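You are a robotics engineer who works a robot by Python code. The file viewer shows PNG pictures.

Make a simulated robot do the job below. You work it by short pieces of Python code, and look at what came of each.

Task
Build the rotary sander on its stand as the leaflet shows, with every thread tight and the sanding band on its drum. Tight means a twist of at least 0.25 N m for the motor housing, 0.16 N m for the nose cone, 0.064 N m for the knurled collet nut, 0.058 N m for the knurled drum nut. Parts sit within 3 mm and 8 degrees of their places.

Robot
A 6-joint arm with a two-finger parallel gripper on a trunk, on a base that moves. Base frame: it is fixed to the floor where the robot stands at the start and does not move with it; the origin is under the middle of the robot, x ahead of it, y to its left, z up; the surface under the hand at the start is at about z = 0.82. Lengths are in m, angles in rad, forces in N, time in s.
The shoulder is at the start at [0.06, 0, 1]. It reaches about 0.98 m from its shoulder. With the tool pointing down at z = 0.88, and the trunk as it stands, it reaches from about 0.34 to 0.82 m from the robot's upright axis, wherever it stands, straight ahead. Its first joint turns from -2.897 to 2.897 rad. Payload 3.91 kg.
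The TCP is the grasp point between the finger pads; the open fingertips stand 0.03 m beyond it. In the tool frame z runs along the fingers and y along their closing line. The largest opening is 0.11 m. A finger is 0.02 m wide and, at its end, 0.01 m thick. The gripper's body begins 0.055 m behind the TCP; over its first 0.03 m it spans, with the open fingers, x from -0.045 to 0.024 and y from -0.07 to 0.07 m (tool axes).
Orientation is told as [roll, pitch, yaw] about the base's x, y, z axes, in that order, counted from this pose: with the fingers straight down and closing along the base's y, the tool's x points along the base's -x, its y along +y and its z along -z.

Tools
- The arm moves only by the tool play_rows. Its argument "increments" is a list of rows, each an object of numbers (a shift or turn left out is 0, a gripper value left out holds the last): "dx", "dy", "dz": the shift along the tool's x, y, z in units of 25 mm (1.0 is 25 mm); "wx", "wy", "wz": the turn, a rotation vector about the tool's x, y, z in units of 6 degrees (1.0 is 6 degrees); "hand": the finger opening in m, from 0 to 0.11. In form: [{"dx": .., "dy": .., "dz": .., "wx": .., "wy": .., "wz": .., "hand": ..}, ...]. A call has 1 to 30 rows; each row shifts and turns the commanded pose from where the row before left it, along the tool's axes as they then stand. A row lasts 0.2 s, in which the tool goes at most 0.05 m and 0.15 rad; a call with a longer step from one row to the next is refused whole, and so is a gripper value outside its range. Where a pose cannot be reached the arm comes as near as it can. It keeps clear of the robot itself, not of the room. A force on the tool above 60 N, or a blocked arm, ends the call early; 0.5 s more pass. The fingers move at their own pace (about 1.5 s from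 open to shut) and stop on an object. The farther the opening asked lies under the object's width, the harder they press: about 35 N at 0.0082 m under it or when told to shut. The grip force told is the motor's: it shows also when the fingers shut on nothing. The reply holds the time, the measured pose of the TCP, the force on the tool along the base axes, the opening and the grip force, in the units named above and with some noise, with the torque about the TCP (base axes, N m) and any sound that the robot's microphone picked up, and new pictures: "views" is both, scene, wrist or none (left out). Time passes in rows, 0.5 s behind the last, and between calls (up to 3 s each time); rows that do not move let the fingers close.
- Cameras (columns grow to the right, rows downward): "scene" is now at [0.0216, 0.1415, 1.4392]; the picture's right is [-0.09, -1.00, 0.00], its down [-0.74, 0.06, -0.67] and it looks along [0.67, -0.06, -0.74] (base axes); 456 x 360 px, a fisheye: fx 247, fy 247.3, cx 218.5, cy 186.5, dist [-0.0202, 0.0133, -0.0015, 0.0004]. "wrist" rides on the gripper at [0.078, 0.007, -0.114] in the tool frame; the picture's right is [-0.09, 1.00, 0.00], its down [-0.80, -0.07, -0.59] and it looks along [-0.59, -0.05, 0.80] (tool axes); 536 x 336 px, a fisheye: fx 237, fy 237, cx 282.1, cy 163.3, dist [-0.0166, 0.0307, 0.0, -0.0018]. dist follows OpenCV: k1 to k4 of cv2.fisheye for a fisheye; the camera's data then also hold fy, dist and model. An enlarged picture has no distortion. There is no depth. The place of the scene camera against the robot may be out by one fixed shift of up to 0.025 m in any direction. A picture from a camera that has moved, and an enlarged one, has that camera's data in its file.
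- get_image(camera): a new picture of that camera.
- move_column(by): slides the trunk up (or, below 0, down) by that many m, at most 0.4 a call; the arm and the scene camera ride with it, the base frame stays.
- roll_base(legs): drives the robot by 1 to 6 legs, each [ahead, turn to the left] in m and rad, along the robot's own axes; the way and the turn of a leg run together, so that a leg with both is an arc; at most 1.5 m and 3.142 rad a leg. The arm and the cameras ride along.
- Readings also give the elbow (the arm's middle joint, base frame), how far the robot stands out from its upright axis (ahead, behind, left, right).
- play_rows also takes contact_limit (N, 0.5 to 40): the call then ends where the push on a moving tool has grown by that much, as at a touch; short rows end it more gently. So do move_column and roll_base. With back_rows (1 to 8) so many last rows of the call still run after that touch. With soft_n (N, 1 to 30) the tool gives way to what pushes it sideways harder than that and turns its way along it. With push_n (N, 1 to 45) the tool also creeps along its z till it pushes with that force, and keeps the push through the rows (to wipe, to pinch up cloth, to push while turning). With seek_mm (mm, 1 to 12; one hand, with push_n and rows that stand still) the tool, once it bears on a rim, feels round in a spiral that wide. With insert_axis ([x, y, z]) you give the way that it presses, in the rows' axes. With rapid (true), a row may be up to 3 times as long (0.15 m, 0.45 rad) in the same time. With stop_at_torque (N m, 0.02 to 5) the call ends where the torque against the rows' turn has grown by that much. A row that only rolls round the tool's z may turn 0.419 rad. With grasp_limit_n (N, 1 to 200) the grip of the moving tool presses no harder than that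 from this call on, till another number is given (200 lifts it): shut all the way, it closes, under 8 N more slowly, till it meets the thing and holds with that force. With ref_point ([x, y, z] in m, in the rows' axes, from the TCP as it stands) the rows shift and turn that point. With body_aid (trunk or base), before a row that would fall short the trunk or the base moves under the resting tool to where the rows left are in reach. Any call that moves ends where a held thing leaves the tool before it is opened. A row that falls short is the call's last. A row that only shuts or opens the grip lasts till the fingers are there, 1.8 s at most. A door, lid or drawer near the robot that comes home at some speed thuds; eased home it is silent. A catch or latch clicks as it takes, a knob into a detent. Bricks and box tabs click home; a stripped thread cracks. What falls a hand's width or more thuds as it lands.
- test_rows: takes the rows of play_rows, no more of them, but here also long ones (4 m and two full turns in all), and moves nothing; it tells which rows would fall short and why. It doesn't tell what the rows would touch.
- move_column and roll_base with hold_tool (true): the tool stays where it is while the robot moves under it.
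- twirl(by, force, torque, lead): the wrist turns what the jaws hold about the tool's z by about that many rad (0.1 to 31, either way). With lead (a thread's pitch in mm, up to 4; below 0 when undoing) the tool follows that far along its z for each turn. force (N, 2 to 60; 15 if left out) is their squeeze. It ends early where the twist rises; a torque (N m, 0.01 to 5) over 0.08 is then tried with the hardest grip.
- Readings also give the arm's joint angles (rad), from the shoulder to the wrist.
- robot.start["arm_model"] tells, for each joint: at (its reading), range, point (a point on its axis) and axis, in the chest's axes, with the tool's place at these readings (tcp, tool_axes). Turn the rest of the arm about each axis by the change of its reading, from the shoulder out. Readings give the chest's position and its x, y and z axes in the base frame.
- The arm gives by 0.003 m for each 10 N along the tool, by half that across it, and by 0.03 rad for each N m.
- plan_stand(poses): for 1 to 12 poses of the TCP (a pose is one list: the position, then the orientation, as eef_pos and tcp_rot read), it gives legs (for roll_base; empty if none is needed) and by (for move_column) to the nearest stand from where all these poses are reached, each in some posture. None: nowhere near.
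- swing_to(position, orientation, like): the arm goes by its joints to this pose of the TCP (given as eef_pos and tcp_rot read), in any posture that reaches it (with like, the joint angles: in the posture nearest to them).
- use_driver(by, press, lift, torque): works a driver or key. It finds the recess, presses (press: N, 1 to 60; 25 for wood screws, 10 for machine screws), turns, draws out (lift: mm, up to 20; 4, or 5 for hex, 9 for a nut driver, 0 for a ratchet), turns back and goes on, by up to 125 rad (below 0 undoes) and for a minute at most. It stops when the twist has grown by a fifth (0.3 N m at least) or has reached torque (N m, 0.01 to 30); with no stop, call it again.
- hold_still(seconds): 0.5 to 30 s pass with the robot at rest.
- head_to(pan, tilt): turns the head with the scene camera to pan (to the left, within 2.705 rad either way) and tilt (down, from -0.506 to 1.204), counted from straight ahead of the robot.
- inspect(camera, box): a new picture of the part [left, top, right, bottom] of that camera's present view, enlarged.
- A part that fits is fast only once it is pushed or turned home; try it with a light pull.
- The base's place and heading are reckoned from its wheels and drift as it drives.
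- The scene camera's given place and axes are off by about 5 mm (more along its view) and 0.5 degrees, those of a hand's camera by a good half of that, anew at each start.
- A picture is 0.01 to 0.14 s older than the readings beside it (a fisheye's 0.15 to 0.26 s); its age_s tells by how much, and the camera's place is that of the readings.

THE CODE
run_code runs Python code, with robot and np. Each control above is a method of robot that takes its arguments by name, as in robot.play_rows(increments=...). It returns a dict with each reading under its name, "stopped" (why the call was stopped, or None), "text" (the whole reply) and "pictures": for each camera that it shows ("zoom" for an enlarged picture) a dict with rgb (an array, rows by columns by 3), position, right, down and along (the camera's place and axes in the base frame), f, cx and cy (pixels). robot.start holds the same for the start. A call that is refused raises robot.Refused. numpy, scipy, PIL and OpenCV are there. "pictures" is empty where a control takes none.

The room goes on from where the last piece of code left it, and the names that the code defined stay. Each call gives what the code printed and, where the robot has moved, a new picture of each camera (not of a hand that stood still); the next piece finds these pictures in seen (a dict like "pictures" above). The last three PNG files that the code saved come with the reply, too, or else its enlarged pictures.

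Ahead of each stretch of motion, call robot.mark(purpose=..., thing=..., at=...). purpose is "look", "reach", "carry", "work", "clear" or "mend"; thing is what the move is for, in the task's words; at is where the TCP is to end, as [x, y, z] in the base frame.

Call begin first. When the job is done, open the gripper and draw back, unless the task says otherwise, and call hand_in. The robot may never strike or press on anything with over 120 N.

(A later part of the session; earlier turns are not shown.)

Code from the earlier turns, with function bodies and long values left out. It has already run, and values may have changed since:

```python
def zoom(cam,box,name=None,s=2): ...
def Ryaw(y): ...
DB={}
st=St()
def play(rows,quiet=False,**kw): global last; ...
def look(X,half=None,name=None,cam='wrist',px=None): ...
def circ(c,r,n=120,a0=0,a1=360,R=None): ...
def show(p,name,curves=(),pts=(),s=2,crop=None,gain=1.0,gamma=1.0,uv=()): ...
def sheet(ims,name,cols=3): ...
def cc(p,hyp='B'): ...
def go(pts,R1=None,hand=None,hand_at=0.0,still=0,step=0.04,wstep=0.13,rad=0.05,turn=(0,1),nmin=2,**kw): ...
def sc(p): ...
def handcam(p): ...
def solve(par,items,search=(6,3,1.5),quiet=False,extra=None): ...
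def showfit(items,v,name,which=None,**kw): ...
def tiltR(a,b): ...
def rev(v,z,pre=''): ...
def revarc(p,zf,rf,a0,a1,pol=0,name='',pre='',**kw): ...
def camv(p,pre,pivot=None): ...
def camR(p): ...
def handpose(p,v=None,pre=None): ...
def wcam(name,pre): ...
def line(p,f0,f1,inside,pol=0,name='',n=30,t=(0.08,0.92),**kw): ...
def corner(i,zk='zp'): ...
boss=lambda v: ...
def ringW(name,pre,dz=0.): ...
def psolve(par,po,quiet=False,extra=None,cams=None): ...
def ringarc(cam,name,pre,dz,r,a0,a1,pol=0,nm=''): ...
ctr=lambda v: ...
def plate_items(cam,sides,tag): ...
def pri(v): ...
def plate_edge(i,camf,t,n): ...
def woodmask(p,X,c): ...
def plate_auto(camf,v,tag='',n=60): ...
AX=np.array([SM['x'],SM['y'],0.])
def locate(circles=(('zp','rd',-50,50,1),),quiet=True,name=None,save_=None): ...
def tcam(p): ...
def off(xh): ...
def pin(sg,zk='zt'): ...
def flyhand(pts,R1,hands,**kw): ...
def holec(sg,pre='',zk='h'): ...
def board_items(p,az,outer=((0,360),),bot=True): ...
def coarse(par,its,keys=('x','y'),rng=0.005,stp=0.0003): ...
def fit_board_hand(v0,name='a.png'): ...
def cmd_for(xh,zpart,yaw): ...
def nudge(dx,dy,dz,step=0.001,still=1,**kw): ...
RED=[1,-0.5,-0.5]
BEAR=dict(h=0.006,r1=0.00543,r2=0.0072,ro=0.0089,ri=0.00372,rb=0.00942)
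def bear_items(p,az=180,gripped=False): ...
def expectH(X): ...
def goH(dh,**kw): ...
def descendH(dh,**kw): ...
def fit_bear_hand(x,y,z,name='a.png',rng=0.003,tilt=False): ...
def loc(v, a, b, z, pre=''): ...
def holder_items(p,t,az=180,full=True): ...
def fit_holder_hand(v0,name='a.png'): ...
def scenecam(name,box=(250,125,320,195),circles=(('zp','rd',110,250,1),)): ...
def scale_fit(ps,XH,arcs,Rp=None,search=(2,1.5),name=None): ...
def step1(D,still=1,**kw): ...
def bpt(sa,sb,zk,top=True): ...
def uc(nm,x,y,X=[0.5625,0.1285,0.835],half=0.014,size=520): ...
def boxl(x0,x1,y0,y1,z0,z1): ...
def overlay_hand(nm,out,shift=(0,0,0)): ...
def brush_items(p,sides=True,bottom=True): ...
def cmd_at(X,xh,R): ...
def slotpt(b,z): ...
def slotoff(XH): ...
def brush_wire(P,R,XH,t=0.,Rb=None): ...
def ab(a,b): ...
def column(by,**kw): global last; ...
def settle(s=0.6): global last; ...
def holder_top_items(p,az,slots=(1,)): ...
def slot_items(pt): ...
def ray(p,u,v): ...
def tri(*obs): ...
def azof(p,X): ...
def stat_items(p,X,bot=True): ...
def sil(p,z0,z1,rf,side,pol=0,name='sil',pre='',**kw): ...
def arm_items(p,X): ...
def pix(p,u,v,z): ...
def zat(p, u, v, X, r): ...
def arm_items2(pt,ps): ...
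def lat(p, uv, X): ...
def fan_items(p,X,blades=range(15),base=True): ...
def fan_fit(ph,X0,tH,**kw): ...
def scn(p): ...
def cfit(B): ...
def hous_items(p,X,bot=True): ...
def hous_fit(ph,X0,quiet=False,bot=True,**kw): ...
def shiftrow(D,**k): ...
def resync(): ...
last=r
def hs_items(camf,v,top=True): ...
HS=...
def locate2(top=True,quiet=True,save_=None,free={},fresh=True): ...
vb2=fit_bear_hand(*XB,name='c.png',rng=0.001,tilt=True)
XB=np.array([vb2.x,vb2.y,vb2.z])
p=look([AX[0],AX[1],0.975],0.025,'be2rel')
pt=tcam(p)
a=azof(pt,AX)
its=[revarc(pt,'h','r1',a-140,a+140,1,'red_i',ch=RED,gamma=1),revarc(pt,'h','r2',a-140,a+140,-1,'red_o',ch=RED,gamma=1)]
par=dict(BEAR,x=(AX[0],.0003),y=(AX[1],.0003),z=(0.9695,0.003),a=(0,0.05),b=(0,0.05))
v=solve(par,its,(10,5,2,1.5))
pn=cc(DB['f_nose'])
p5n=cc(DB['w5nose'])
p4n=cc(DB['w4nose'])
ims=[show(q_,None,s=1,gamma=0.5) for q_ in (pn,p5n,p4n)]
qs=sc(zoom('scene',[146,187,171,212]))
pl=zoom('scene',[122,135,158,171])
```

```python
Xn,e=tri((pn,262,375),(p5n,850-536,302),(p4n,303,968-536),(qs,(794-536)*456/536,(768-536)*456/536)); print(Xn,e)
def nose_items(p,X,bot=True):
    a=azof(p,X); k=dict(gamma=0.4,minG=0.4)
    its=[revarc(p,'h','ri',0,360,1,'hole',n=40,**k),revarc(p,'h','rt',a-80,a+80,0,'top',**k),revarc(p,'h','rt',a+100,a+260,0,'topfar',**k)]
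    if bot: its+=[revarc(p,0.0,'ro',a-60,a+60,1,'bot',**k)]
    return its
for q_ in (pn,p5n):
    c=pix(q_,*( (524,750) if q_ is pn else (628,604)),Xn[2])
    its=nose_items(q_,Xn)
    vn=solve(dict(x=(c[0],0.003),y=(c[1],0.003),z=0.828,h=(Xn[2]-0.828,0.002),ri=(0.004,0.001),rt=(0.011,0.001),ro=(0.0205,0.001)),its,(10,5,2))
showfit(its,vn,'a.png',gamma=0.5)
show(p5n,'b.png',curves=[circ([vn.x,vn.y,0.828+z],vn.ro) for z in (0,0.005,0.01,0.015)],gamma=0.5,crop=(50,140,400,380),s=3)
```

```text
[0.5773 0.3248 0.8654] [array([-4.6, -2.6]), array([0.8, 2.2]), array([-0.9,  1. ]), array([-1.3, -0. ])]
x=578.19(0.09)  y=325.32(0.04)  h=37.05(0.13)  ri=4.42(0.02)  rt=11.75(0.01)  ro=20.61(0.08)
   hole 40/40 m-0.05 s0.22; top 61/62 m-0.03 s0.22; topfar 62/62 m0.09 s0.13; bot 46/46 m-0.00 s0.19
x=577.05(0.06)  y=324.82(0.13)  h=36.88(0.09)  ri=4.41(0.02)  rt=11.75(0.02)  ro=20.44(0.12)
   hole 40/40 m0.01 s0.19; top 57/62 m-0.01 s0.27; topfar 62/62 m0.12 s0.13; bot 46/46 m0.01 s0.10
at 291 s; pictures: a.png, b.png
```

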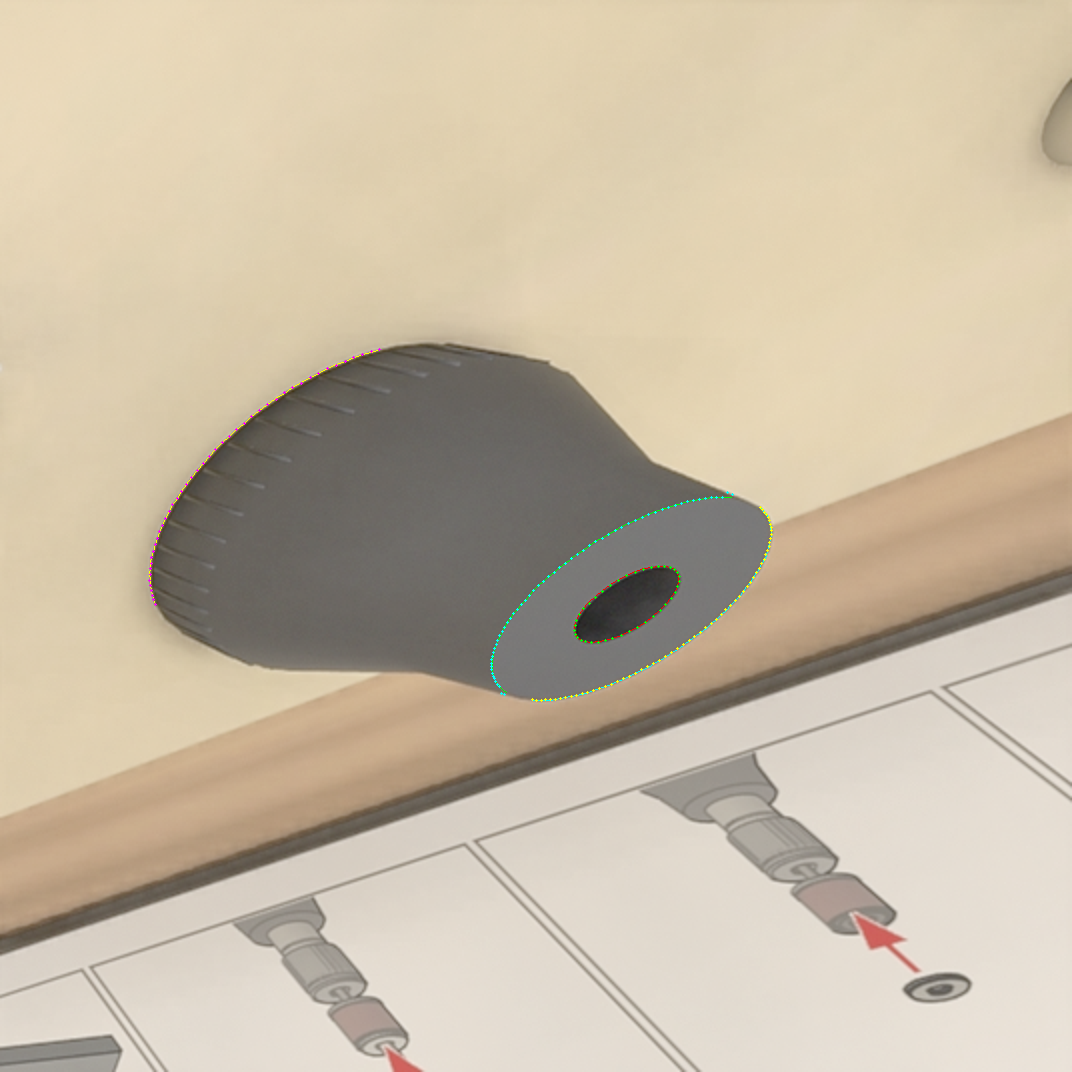

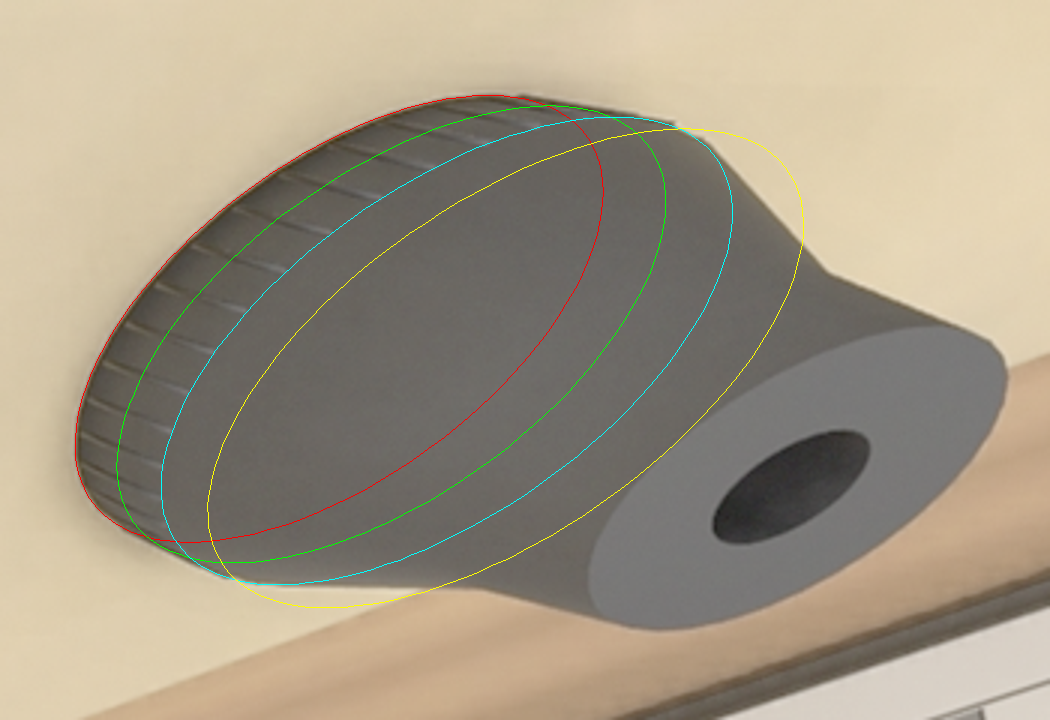

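```python
NOS=dict(h=0.03695,ri=0.00441,rt=0.01175,ro=0.0205)
nx=np.array([0.5776,0.3250])
OFFS=np.array([0.0005,-0.002,0.0003])
R8=Ryaw(0.6)
hov=np.r_[nx,0.890]-OFFS
robot.mark(purpose='reach',thing='nose cone',at=[float(nx[0]),float(nx[1]),0.861])
flyhand([st.P+[0,0,0.075],hov+[0.02,-0.03,0.10],hov],R8,[(0.15,0.056)],turn=(0.14,0.88),still=4,rad=0.035,step=0.045)
p=look([nx[0],nx[1],0.845],0.035,'nosehov'); pw=cc(p)
its=nose_items(pw,nx); par={**NOS,'x':(nx[0],0.003),'y':(nx[1],0.003),'z':(0.828,0.002)}
v=solve(coarse(par,its,rng=0.004),its,(4,2,1.5)); showfit(its,v,'a.png',gamma=0.5); print(expectH([v.x,v.y,v.z])*1000,last['joint angles'])
```

```text
t=296.6 P=[0.5762, 0.3248, 0.8897] rot=[0.0, -0.002, 0.604] F=[-0.3, -0.4, -1.2] T=[0.0, 0.02, -0.01] gap=0.056 grip=0.1 meanF=[0.07, 0.14, -0.21]
  rows 26 meas-cmd [-0.9 -2.2  0. ]
x=577.67(0.03)  y=323.58(0.02)  z=828.73(0.07)
   hole 40/40 m-0.27 s0.30; top 57/62 m0.33 s0.35; topfar 62/62 m0.24 s0.14; bot 46/46 m-0.28 s0.27
[  0.3949  -1.8343 -60.9729] [-0.531, 0.538, 0.0, 1.799, -0.002, 0.799, 0.269]
at 297 s; pictures: scene, wrist, a.png
```

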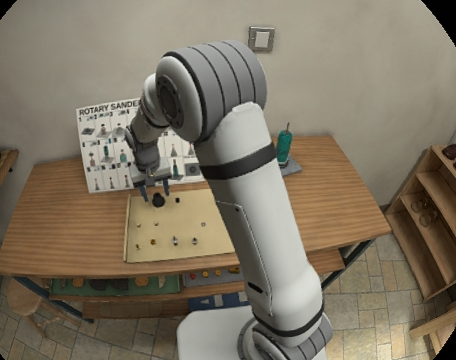

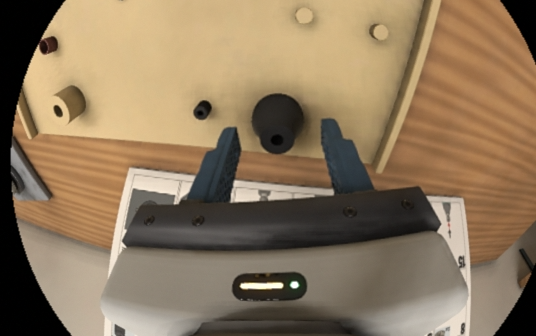

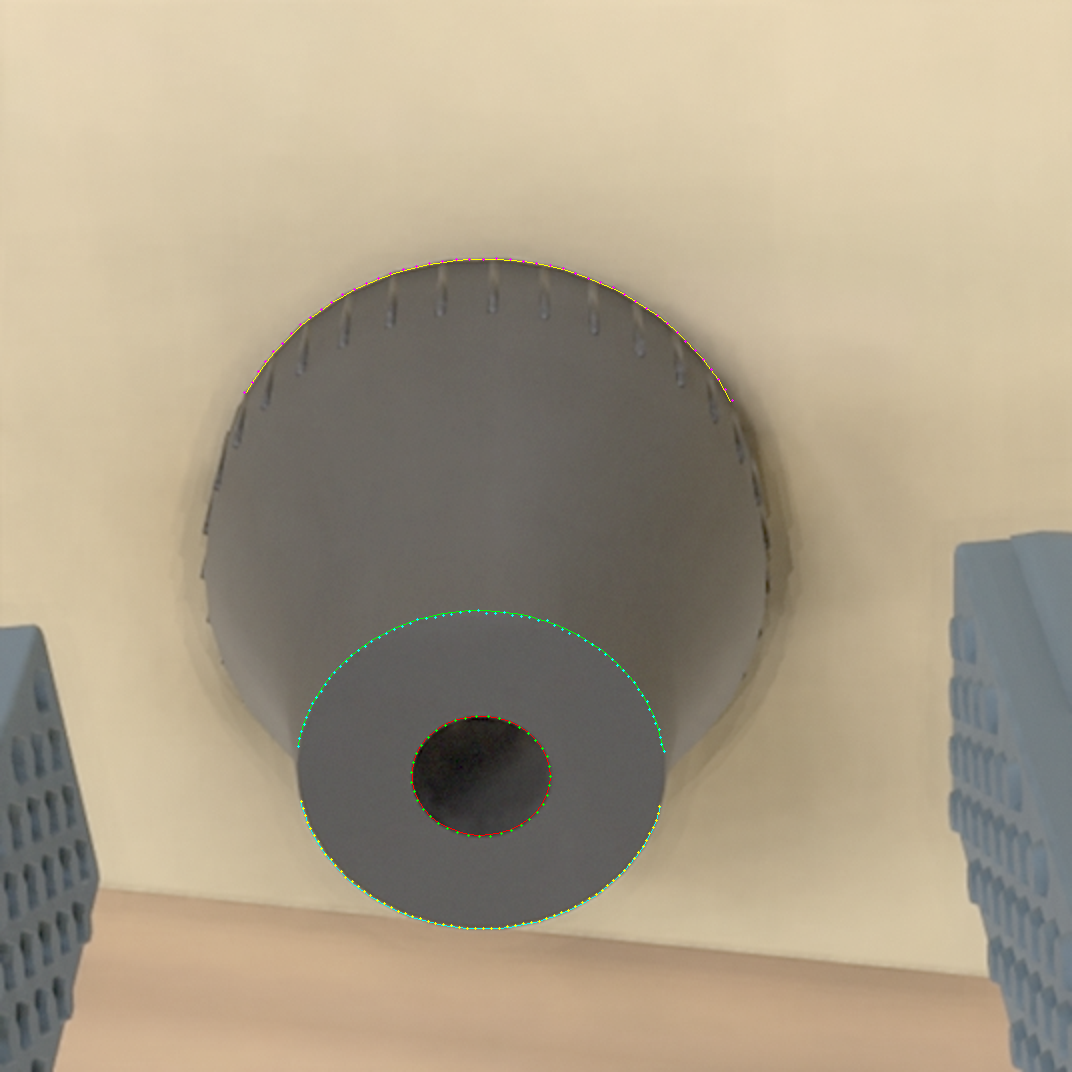

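```python
look([0.598,0.267,0.834],0.02,'n_drum'); look([0.601,0.093,0.834],0.02,'n_band')
vv=solve({**{k:(NOS[k],0.0005) for k in NOS},'x':(v.x,0.003),'y':(v.y,0.003),'z':0.828},its,(2,1.5)); NOS={k:vv[k] for k in NOS}
nw=np.array([vv.x,vv.y,0.828]); eh=expectH(nw)
descendH([eh[0]*0.9,eh[1]*0.9,-0.0287],step=0.01,hand=0.050,hand_at=0.5,still=3)
def nose_fit(ph,X0,quiet=False,**kw):
    its=nose_items(ph,X0); par={**NOS,'x':(X0[0],0.003),'y':(X0[1],0.003),'z':(X0[2],0.002),'a':(0,0.02),'b':(0,0.02),**kw}
    return solve(coarse(par,its,rng=0.002),its,(4,2,1.5),quiet=quiet),its
e2=expectH(nw); print(e2*1000)
ph=handcam(look(nw+[0,0,0.018],0.035,'noselow')); v,its=nose_fit(ph,e2); showfit(its,v,'a.png',gamma=0.5)
```

```text
h=37.00(0.14)  ri=4.45(0.01)  rt=11.77(0.01)  ro=20.70(0.07)  x=578.05(0.08)  y=323.78(0.04)
   hole 40/40 m-0.03 s0.20; top 60/62 m-0.06 s0.37; topfar 62/62 m0.08 s0.16; bot 46/46 m0.00 s0.25
t=298.3 P=[0.5781, 0.3258, 0.8628] rot=[0.0, 0.0, 0.604] F=[-0.5, 0.6, 0.5] T=[-0.02, 0.0, -0.01] gap=0.05 grip=0.0 meanF=[-0.22, -0.54, 0.09]
  rows 8 meas-cmd mm [-0.57 -0.21  1.8 ] mrad [-0. -0.  4.]
[ -1.19    -1.6305 -34.8   ]
x=-0.51(0.03)  y=-0.51(0.03)  z=-34.58(0.05)  a=-0.73(0.87)  b=1.27(0.72)
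   hole 40/40 m-0.03 s0.20; top 60/62 m-0.12 s0.32; topfar 62/62 m0.05 s0.16; bot 45/46 m0.04 s0.22
at 298 s; pictures: scene, wrist, a.png
```

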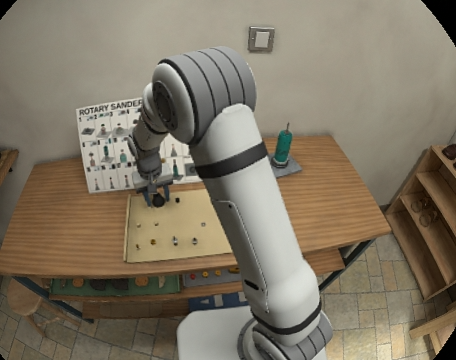

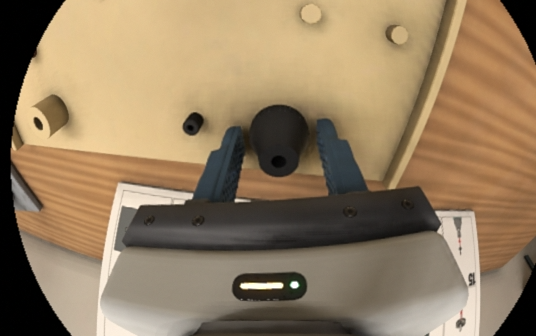

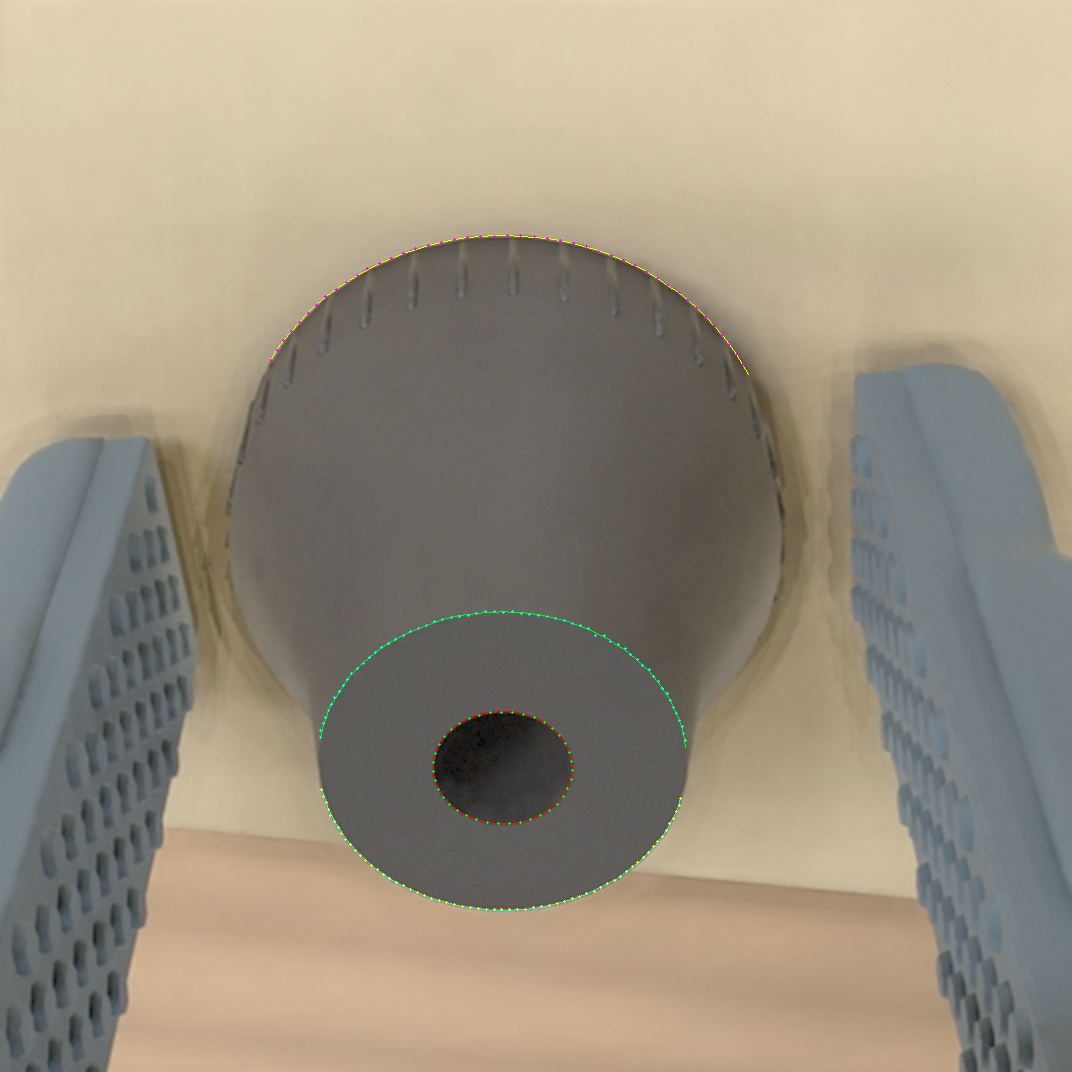

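```python
r=play([{'hand':0.033}]+[{'dx':0.0}]*3,grasp_limit_n=20)
ph=handcam(look(nw+[0,0,0.018],0.035,'nosehold')); v,its=nose_fit(ph,[v.x,0,v.z]); XN=np.array([v.x,v.y,v.z])
if abs(v.a)<0.02 and abs(v.b)<0.02 and last['finger_gap']>0.036:
    OFFS=np.array([0.0018,-0.0014,-0.0005])
    tgt=cmd_at([AX[0],AX[1],1.019],XN,st.R)
    robot.mark(purpose='carry',thing='nose cone',at=[float(x) for x in tgt-[0,0,0.047]])
    go([st.P+[0,0,0.09],tgt+[-0.11,0.10,0.012],tgt],still=4,rad=0.05,step=0.045)
    locate2(top=False,save_='a.png')
    ph=handcam(look(st.tP+st.tR@(XN+[0,0,0.018]),0.035,'nosehov2')); v,its=nose_fit(ph,XN); XN=np.array([v.x,v.y,v.z]); off(XN); print('axis',(st.tR@tiltR(v.a,v.b))[:,2])
    ps=scenecam('s_n1',(250,104,326,180)); show(ps,'b.png',s=4,crop=(120,20,320,250))
```

```text
t=300.3 P=[0.5785, 0.3262, 0.8631] rot=[0.0, 0.0, 0.604] F=[0.3, -0.4, 0.9] T=[0.03, 0.02, -0.01] gap=0.0398 grip=19.9 meanF=[-0.08, -0.12, 0.34]
x=-0.78(0.03)  y=-0.07(0.03)  z=-35.02(0.05)  a=-0.31(0.92)  b=1.46(0.70)
   hole 40/40 m-0.03 s0.19; top 58/62 m-0.11 s0.28; topfar 62/62 m0.05 s0.15; bot 46/46 m0.07 s0.23
t=304.4 P=[0.8542, -0.036, 1.0549] rot=[0.0, 0.0, 0.604] F=[0.1, -0.2, 0.3] T=[-0.01, -0.03, 0.0] gap=0.0398 grip=20.4 meanF=[0.11, -0.04, -0.16]
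  rows 20 meas-cmd mm [-0.41 -1.52  0.38] mrad [-0. -0.  4.]
true [ 854.    -33.59 1054.47] -cmd [-0.61  0.9  -0.05] [ 4.3 -4.   4.5] -meas [-0.2   2.41 -0.43] [ 4.4 -4.   0.5]
x=-0.77(0.03)  y=-0.10(0.03)  z=-34.93(0.06)  a=-2.41(0.96)  b=2.01(0.94)
   hole 40/40 m-0.09 s0.17; top 51/62 m-0.28 s0.63; topfar 62/62 m0.08 s0.18; bot 44/46 m0.08 s0.31
  part - axis: -2.24 2.42  z 1019.54
axis [-0.0037 -0.0012  1.    ]
at 304 s; pictures: scene, wrist, a.png, b.png
```

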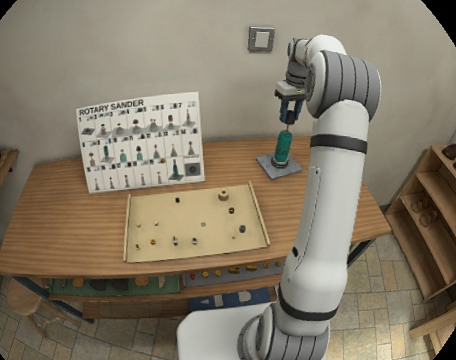

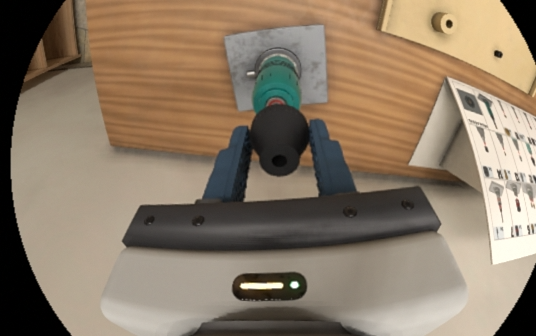

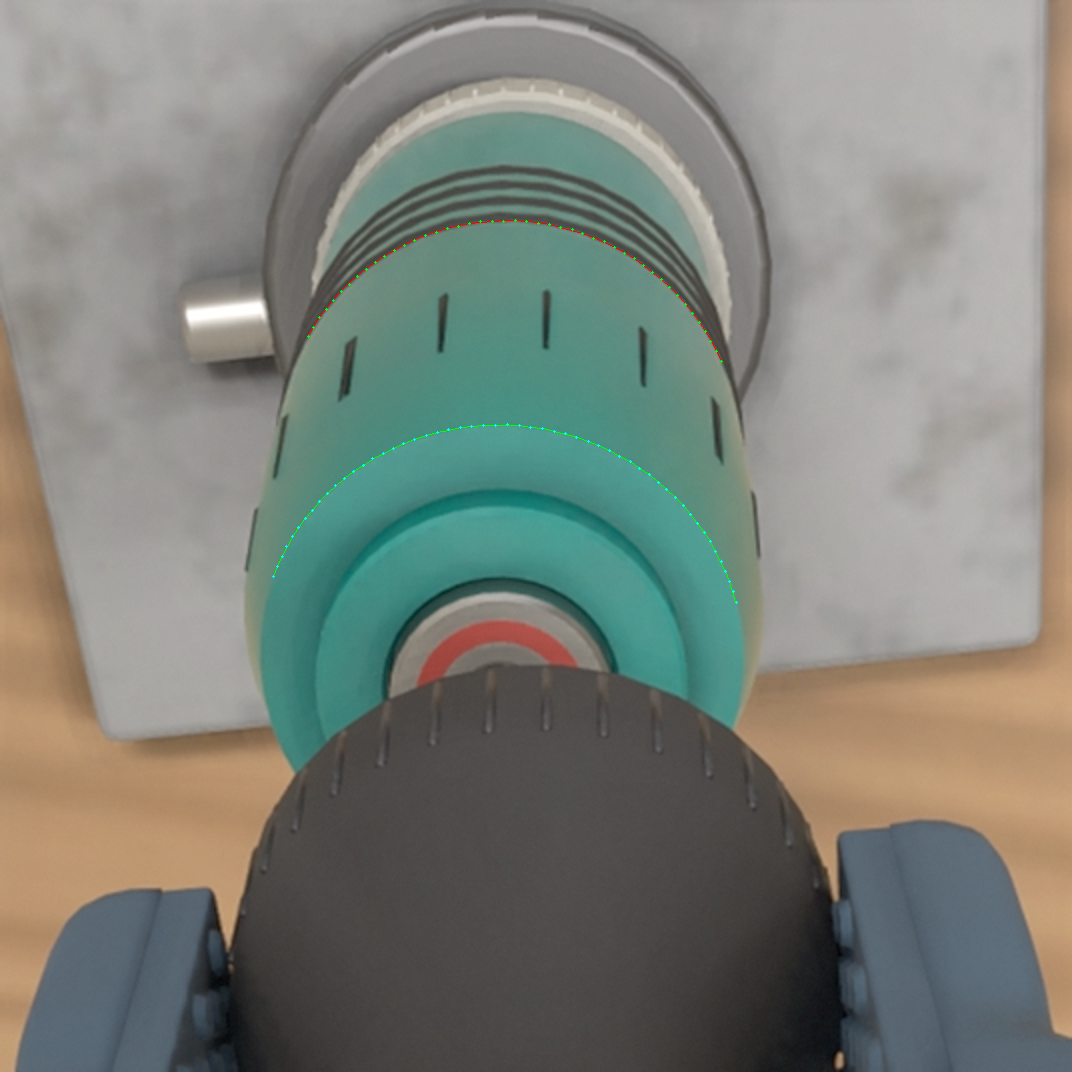

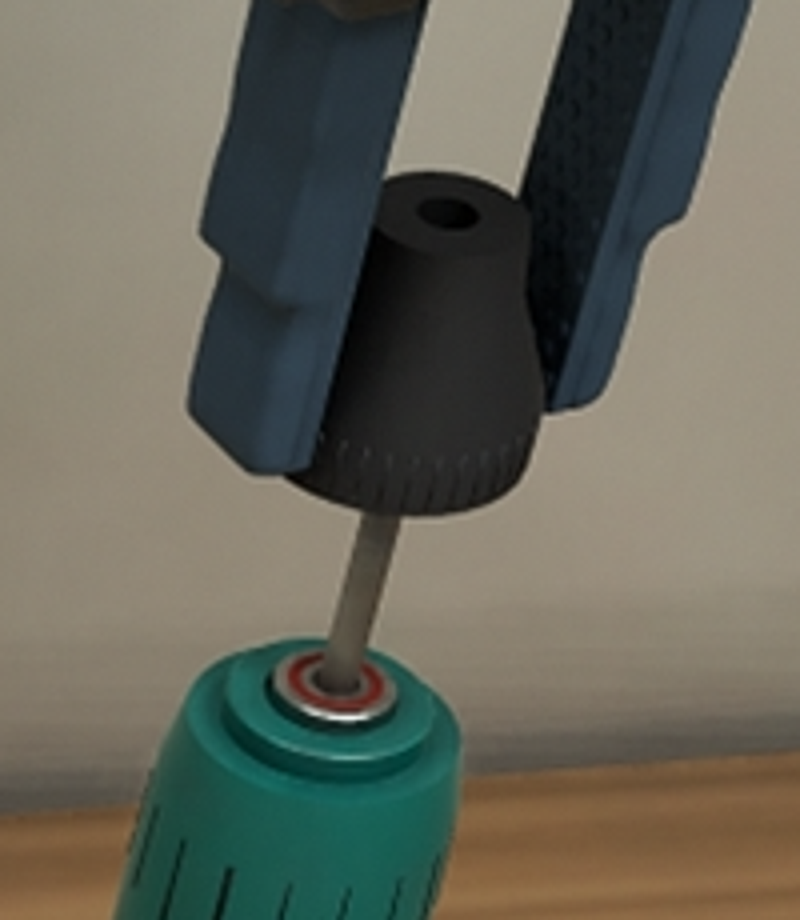

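```python
def scene_hous(ps,quiet=True):
    "re-anchor a scene picture on the housing's axis (sideways shift and roll)"
    camf=camv(ps,'u',[AX[0],AX[1],0.92]); k=dict(ch=[-1,0.5,0.5],minG=0.4,pre='H'); a=azof(ps,AX)
    its=[sil(camf,0.058,0.085,0.0241,s,-1,n=20,**k) for s in(-1,1)]+[sil(camf,0.004,0.028,0.0241,s,-1,n=20,**k) for s in(-1,1)]+[revarc(camf,'g1','Ro',a-50,a+50,0,'g1',gamma=0.8,minG=0.3,pre='H')]
    v=solve({**HS,'uy':(0,0.002),'uz':(0,0.002),'ua':(0,0.01)},its,(3,2,1.5),quiet=quiet); return camf(v)
ps2=scene_hous(ps,False)
Xn_=st.tP+st.tR@XN
k=dict(gamma=0.5,minG=0.3); a=azof(ps2,AX)
its=[revarc(ps2,'h','ri',0,360,1,'hole',n=20,**k),revarc(ps2,'h','rt',a+110,a+250,1,'topfar',**k),revarc(ps2,0.0,'ro',a-40,a+60,1,'bot',**k)]
vsn=solve({**NOS,'x':Xn_[0],'y':(Xn_[1],0.003),'z':(Xn_[2],0.003)},its,(4,2,1.5)); print('scene y-AX',(vsn.y-AX[1])*1000)
its2=[sil(ps2,0.980,1.0,0.003,s,0,n=12,gamma=0.8,minG=0.3) for s in(-1,1)]
vsh=solve(dict(x=AX[0],y=(AX[1],0.002),z=0),its2,(3,2)); print('shaft',(vsh.y-AX[1])*1000)
showfit(its,vsn,'b.png',s=4,crop=(120,20,320,250))
locate(quiet=False); off(XN); locate2(top=False,quiet=False); off(XN)
```

```text
uy=-0.49(0.05)  uz=0.93(0.08)  ua=1.61(1.89)
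   sil 20/20 m0.06 s0.11; sil 20/20 m0.01 s0.15; sil 8/20 m1.13 s0.45; sil 18/20 m0.24 s0.26; g1 38/38 m-0.02 s0.13
y=-34.24(0.16)  z=1020.20(0.05)
   hole 20/20 m0.23 s0.11; topfar 43/54 m0.22 s0.23; bot 38/38 m0.50 s0.15
scene y-AX 2.137109362278504
y=-36.81(0.07)
   sil 12/12 m0.09 s0.26; sil 12/12 m0.10 s0.22
shaft -0.4295738026552573
hx=0.69(0.46)  hy=2.44(0.57)  hz=-0.36(0.10)  ha=4.26(2.43)  hb=-0.30(1.99)  hc=0.58(0.51)
   e0 60/60 m-0.03 s0.08; e1 8/8 m0.07 s0.05; e1 15/15 m0.10 s0.08; e2 60/60 m-0.05 s0.08; e3 60/60 m0.12 s0.10; zp 38/38 m-0.25 s0.22
true [ 854.89  -33.56 1054.54] -cmd [0.28 0.92 0.03] [ 4.3 -0.3  4.6] -meas [ 0.69  2.44 -0.36] [ 4.3 -0.3  0.6] -A [0.34 1.36 0.26] [3.6 0.5 2.6] n 241
  part - axis: -1.48 2.44  z 1019.61
hx=-0.20(0.06)  hy=2.41(0.05)  hz=-0.44(0.16)  ha=4.36(0.32)  hb=-4.03(0.32)  hc=0.45(0.84)
   e0 60/60 m-0.02 s0.07; e1 8/8 m-0.02 s0.10; e1 15/15 m0.17 s0.09; e2 60/60 m-0.02 s0.07; e3 60/60 m-0.00 s0.11; zp 38/38 m-0.43 s0.21; g1 46/46 m0.19 s0.18; shoulder 54/54 m-0.08 s0.12
true [ 854.    -33.59 1054.46] -cmd [-0.61  0.9  -0.05] [ 4.4 -4.   4.4] -meas [-0.2   2.41 -0.44] [ 4.4 -4.   0.4]
  part - axis: -2.24 2.42  z 1019.53
at 304 s; pictures: b.png
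```

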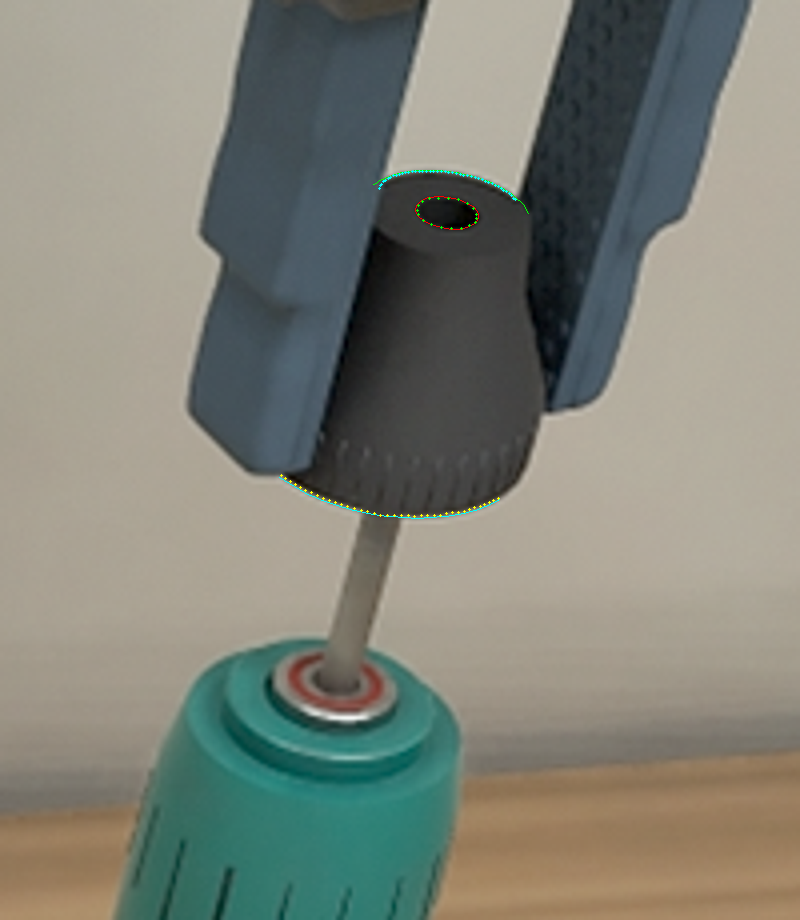

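```python
P0=st.P.copy()
r=go([P0+[0.0018,-0.0019,-0.008],P0+[0.0018,-0.0019,-0.0425]],step=0.008,still=4,contact_limit=4,rad=0.003)
if r['stopped']: settle(0.6)
locate2(top=False,save_='a.png')
ph=handcam(look(st.tP+st.tR@(XN+[0,0,0.018]),0.035,'nosehov3')); v,its=nose_fit(ph,XN); XN=np.array([v.x,v.y,v.z]); off(XN); print('axis',(st.tR@tiltR(v.a,v.b))[:,2])
ps=scenecam('s_n2',(250,104,326,180)); show(ps,'b.png',s=4,crop=(120,60,320,250))
```

```text
t=307.5 P=[0.8576, -0.0374, 1.0131] rot=[0.0, 0.0, 0.604] F=[0.2, 0.2, -0.1] T=[0.0, -0.01, 0.01] gap=0.0398 grip=20.6 meanF=[-0.24, 0.17, -0.24]
  rows 13 meas-cmd mm [ 1.19 -1.02  1.08] mrad [-0. -0.  4.]
true [ 857.59  -36.93 1013.62] -cmd [ 1.18 -0.55  1.61] [ 4.6 -3.8  4.7] -meas [-0.01  0.47  0.52] [ 4.6 -3.8  0.7]
x=-0.84(0.03)  y=-0.10(0.03)  z=-34.75(0.05)  a=-2.34(0.88)  b=0.01(0.83)
   hole 39/40 m-0.08 s0.24; top 57/62 m-0.13 s0.44; topfar 62/62 m0.04 s0.14; bot 32/46 m0.03 s0.51
  part - axis: 1.28 -0.95  z 978.87
axis [-0.0051 -0.0027  1.    ]
at 308 s; pictures: scene, wrist, a.png, b.png
```

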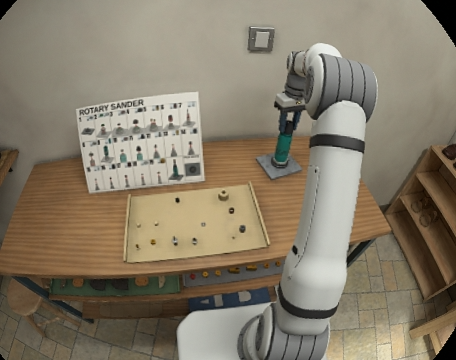

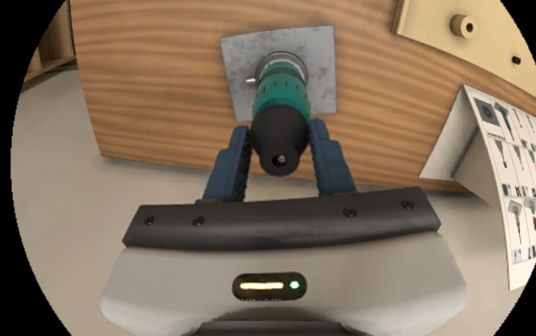

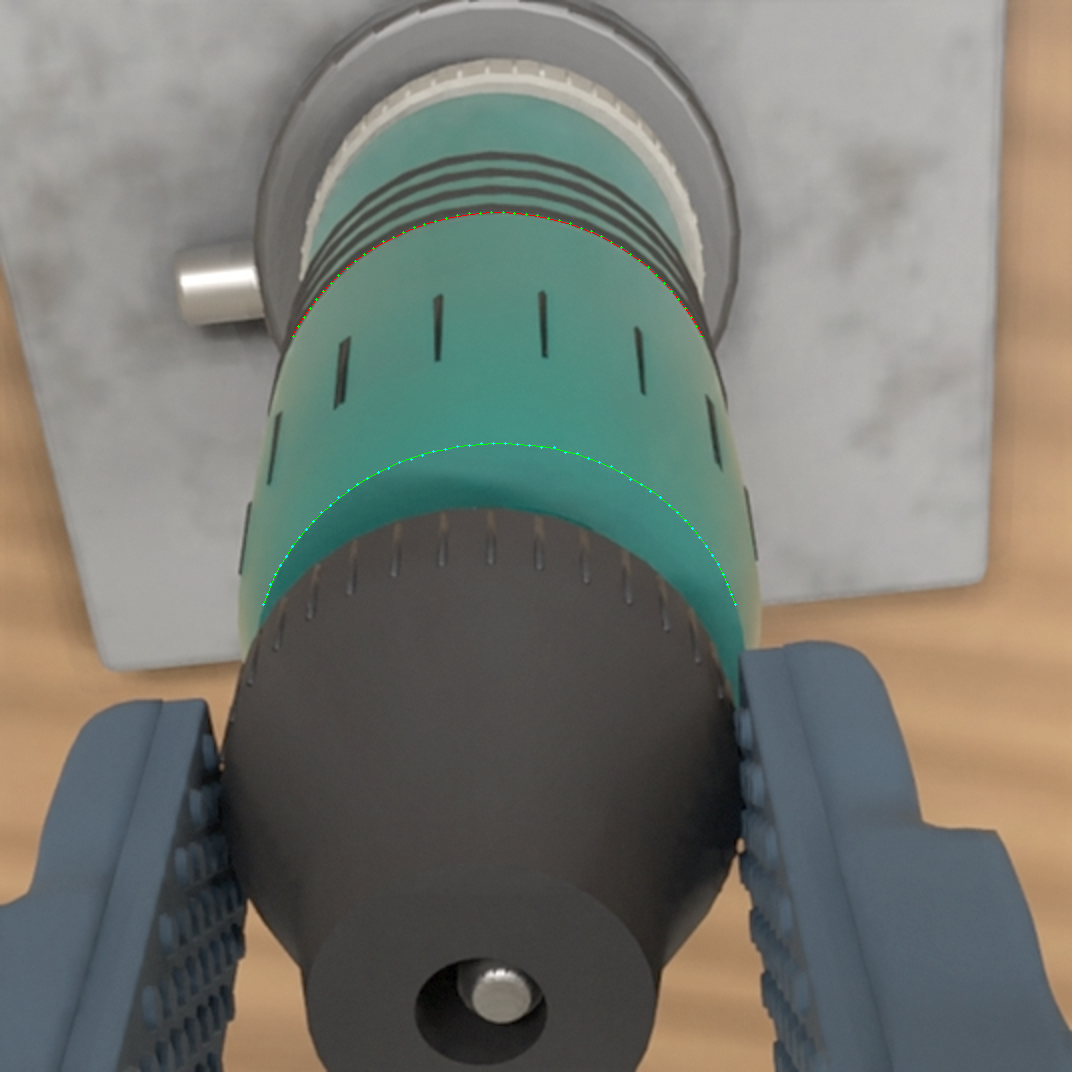

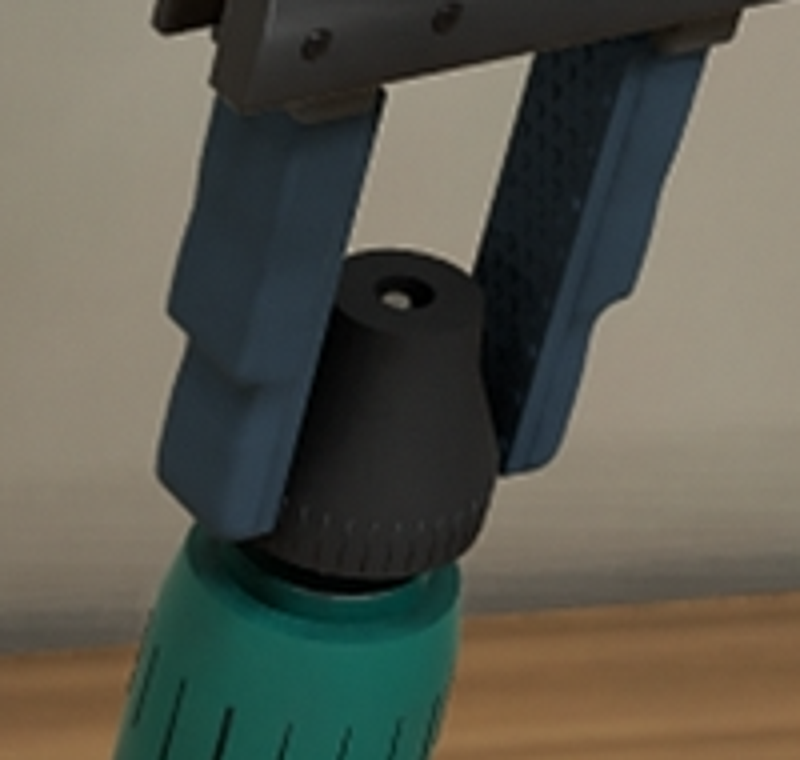

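```python
P0=st.P.copy()
r=go([P0+[-0.0009,0.0007,-0.002],P0+[-0.0009,0.0007,-0.011]],step=0.002,still=3,contact_limit=4,rad=0.001)
if r['stopped']: settle(0.6)
locate2(top=False,save_='a.png')
ph=handcam(look(st.tP+st.tR@(XN+[0,0,0.018]),0.035,'nosehov4')); v,its=nose_fit(ph,XN); XN=np.array([v.x,v.y,v.z]); off(XN); print('axis',(st.tR@tiltR(v.a,v.b))[:,2])
ps=scenecam('s_n3',(250,104,326,180)); show(ps,'b.png',s=4,crop=(120,60,320,250))
```

```text
t=309.3 P=[0.8558, -0.0361, 1.0062] rot=[0.0, 0.0, 0.604] F=[-0.1, -0.3, 1.0] T=[0.02, -0.01, 0.03] gap=0.0398 grip=20.4 STOP:stopped in row 6: the force on the tool changed by as much as was asked; the commanded pose now lies on the row's line, as far along as the tool got
  rows 12 meas-cmd mm [ 0.29 -0.42 -0.  ] mrad [-0. -0.  4.]
t=309.9 P=[0.8558, -0.0361, 1.0062] rot=[0.0, 0.0, 0.604] F=[-0.1, 0.0, 1.1] T=[0.0, 0.02, 0.0] gap=0.0398 grip=20.0 meanF=[-0.55, -0.26, 0.52]
true [ 856.47  -35.9  1006.37] -cmd [ 0.96 -0.22  0.17] [ 4.  -3.9  4.9] -meas [0.67 0.2  0.17] [ 4.  -3.9  0.9]
x=-0.31(0.03)  y=-0.13(0.03)  z=-35.08(0.05)  a=-1.79(1.00)  b=1.42(0.78)
   hole 31/40 m-0.02 s0.32; top 60/62 m-0.10 s0.41; topfar 62/62 m0.04 s0.14; bot 33/46 m0.09 s0.37
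  part - axis: 0.62 0.34  z 971.29
axis [-0.0038 -0.0017  1.    ]
at 310 s; pictures: scene, wrist, a.png, b.png
```

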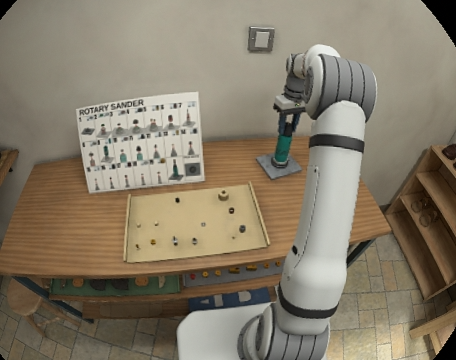

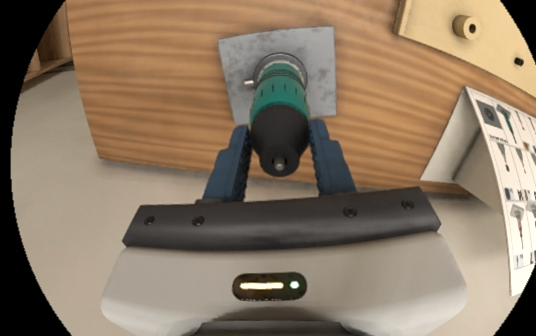

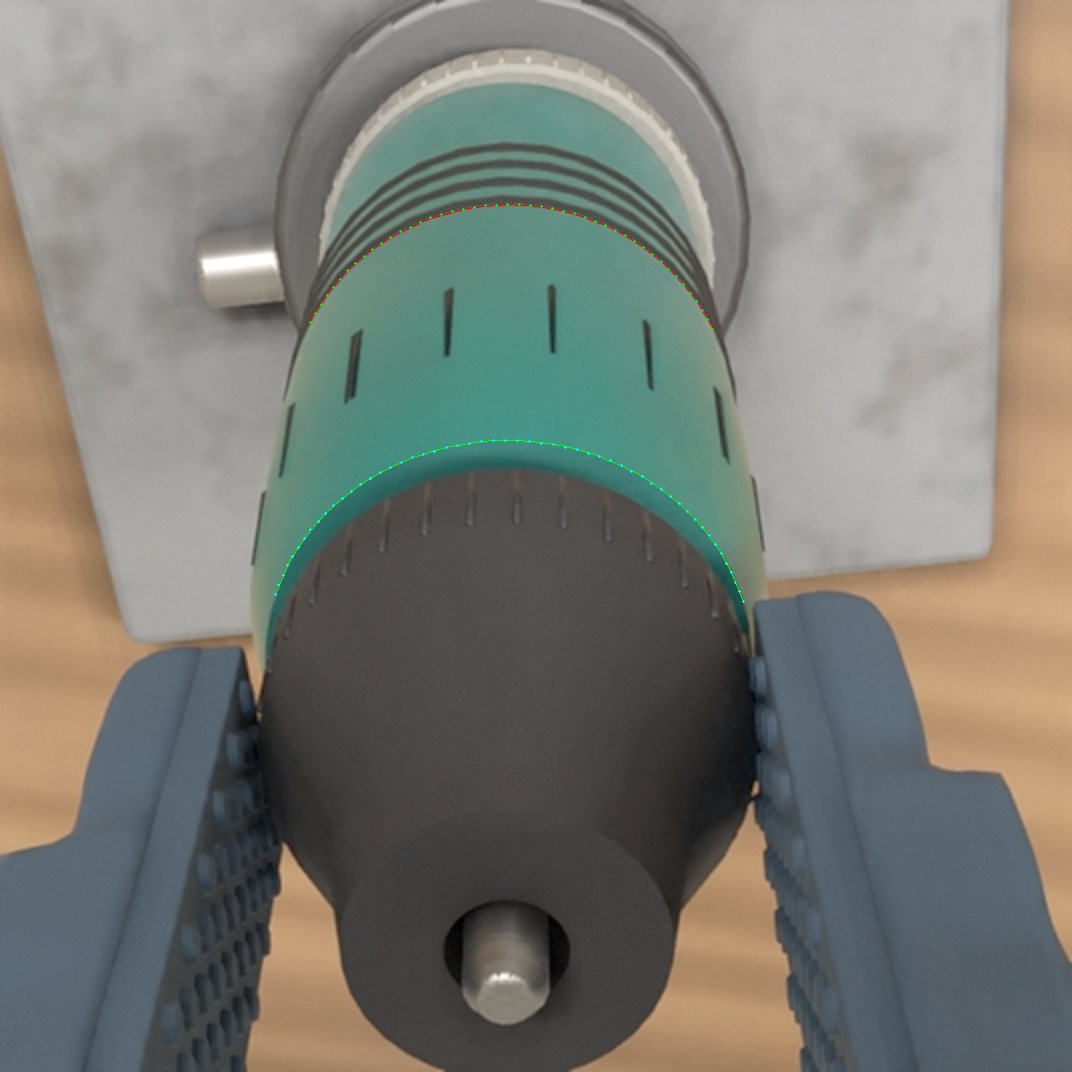

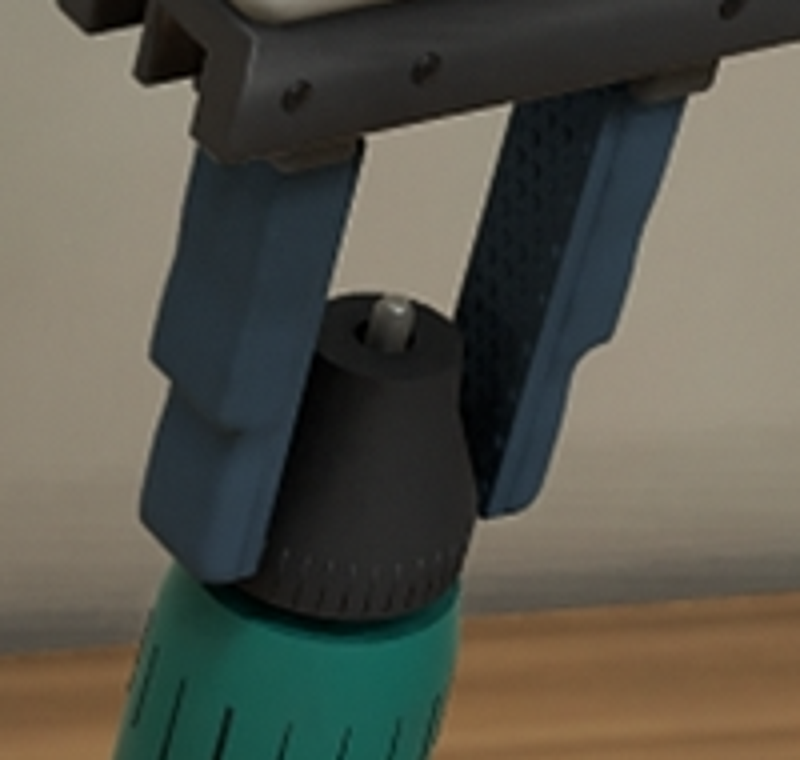

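```python
robot.mark(purpose='work',thing='nose cone',at=[0.8558,-0.0364,1.003])
rows=[shiftrow([-0.0003,-0.0002,0],wz=1.2)]+[{'wz':2.4}]+[{'wz':3.0}]*8+[{'wz':2.0},{'wz':1.0}]+[{'dx':0.0}]*2
r=play(rows,push_n=4,stop_at_torque=0.2)
resync(); locate2(top=False)
ph=handcam(look(st.tP+st.tR@(XN+[0,0,0.018]),0.035,'noset1')); v,its=nose_fit(ph,XN); XN=np.array([v.x,v.y,v.z]); off(XN); showfit(its,v,'a.png',gamma=0.6)
ps=scenecam('s_n4',(250,104,326,180)); show(ps,'b.png',s=4,crop=(120,60,320,250))
```

```text
t=312.9 P=[0.8563, -0.036, 1.0053] rot=[0.001, 0.0, -2.605] F=[0.5, 2.9, 4.6] T=[-0.05, 0.06, 0.03] gap=0.0398 grip=20.0 meanF=[-0.02, 0.6, 4.11]
true [ 855.15  -36.74 1005.43] -cmd [-0.15 -2.34  0.13] [-2.7  2.1  5.5] -meas [-1.15 -0.74  0.13] [-1.8  2.6  4.5]
x=-1.18(0.04)  y=0.01(0.04)  z=-34.35(0.06)  a=-0.13(1.05)  b=10.07(0.76)
   hole 30/40 m0.33 s0.30; top 62/62 m-0.05 s0.21; topfar 62/62 m0.00 s0.22; bot 39/46 m-0.06 s0.49
  part - axis: 0.29 0.15  z 971.08
at 313 s; pictures: scene, wrist, a.png, b.png
```

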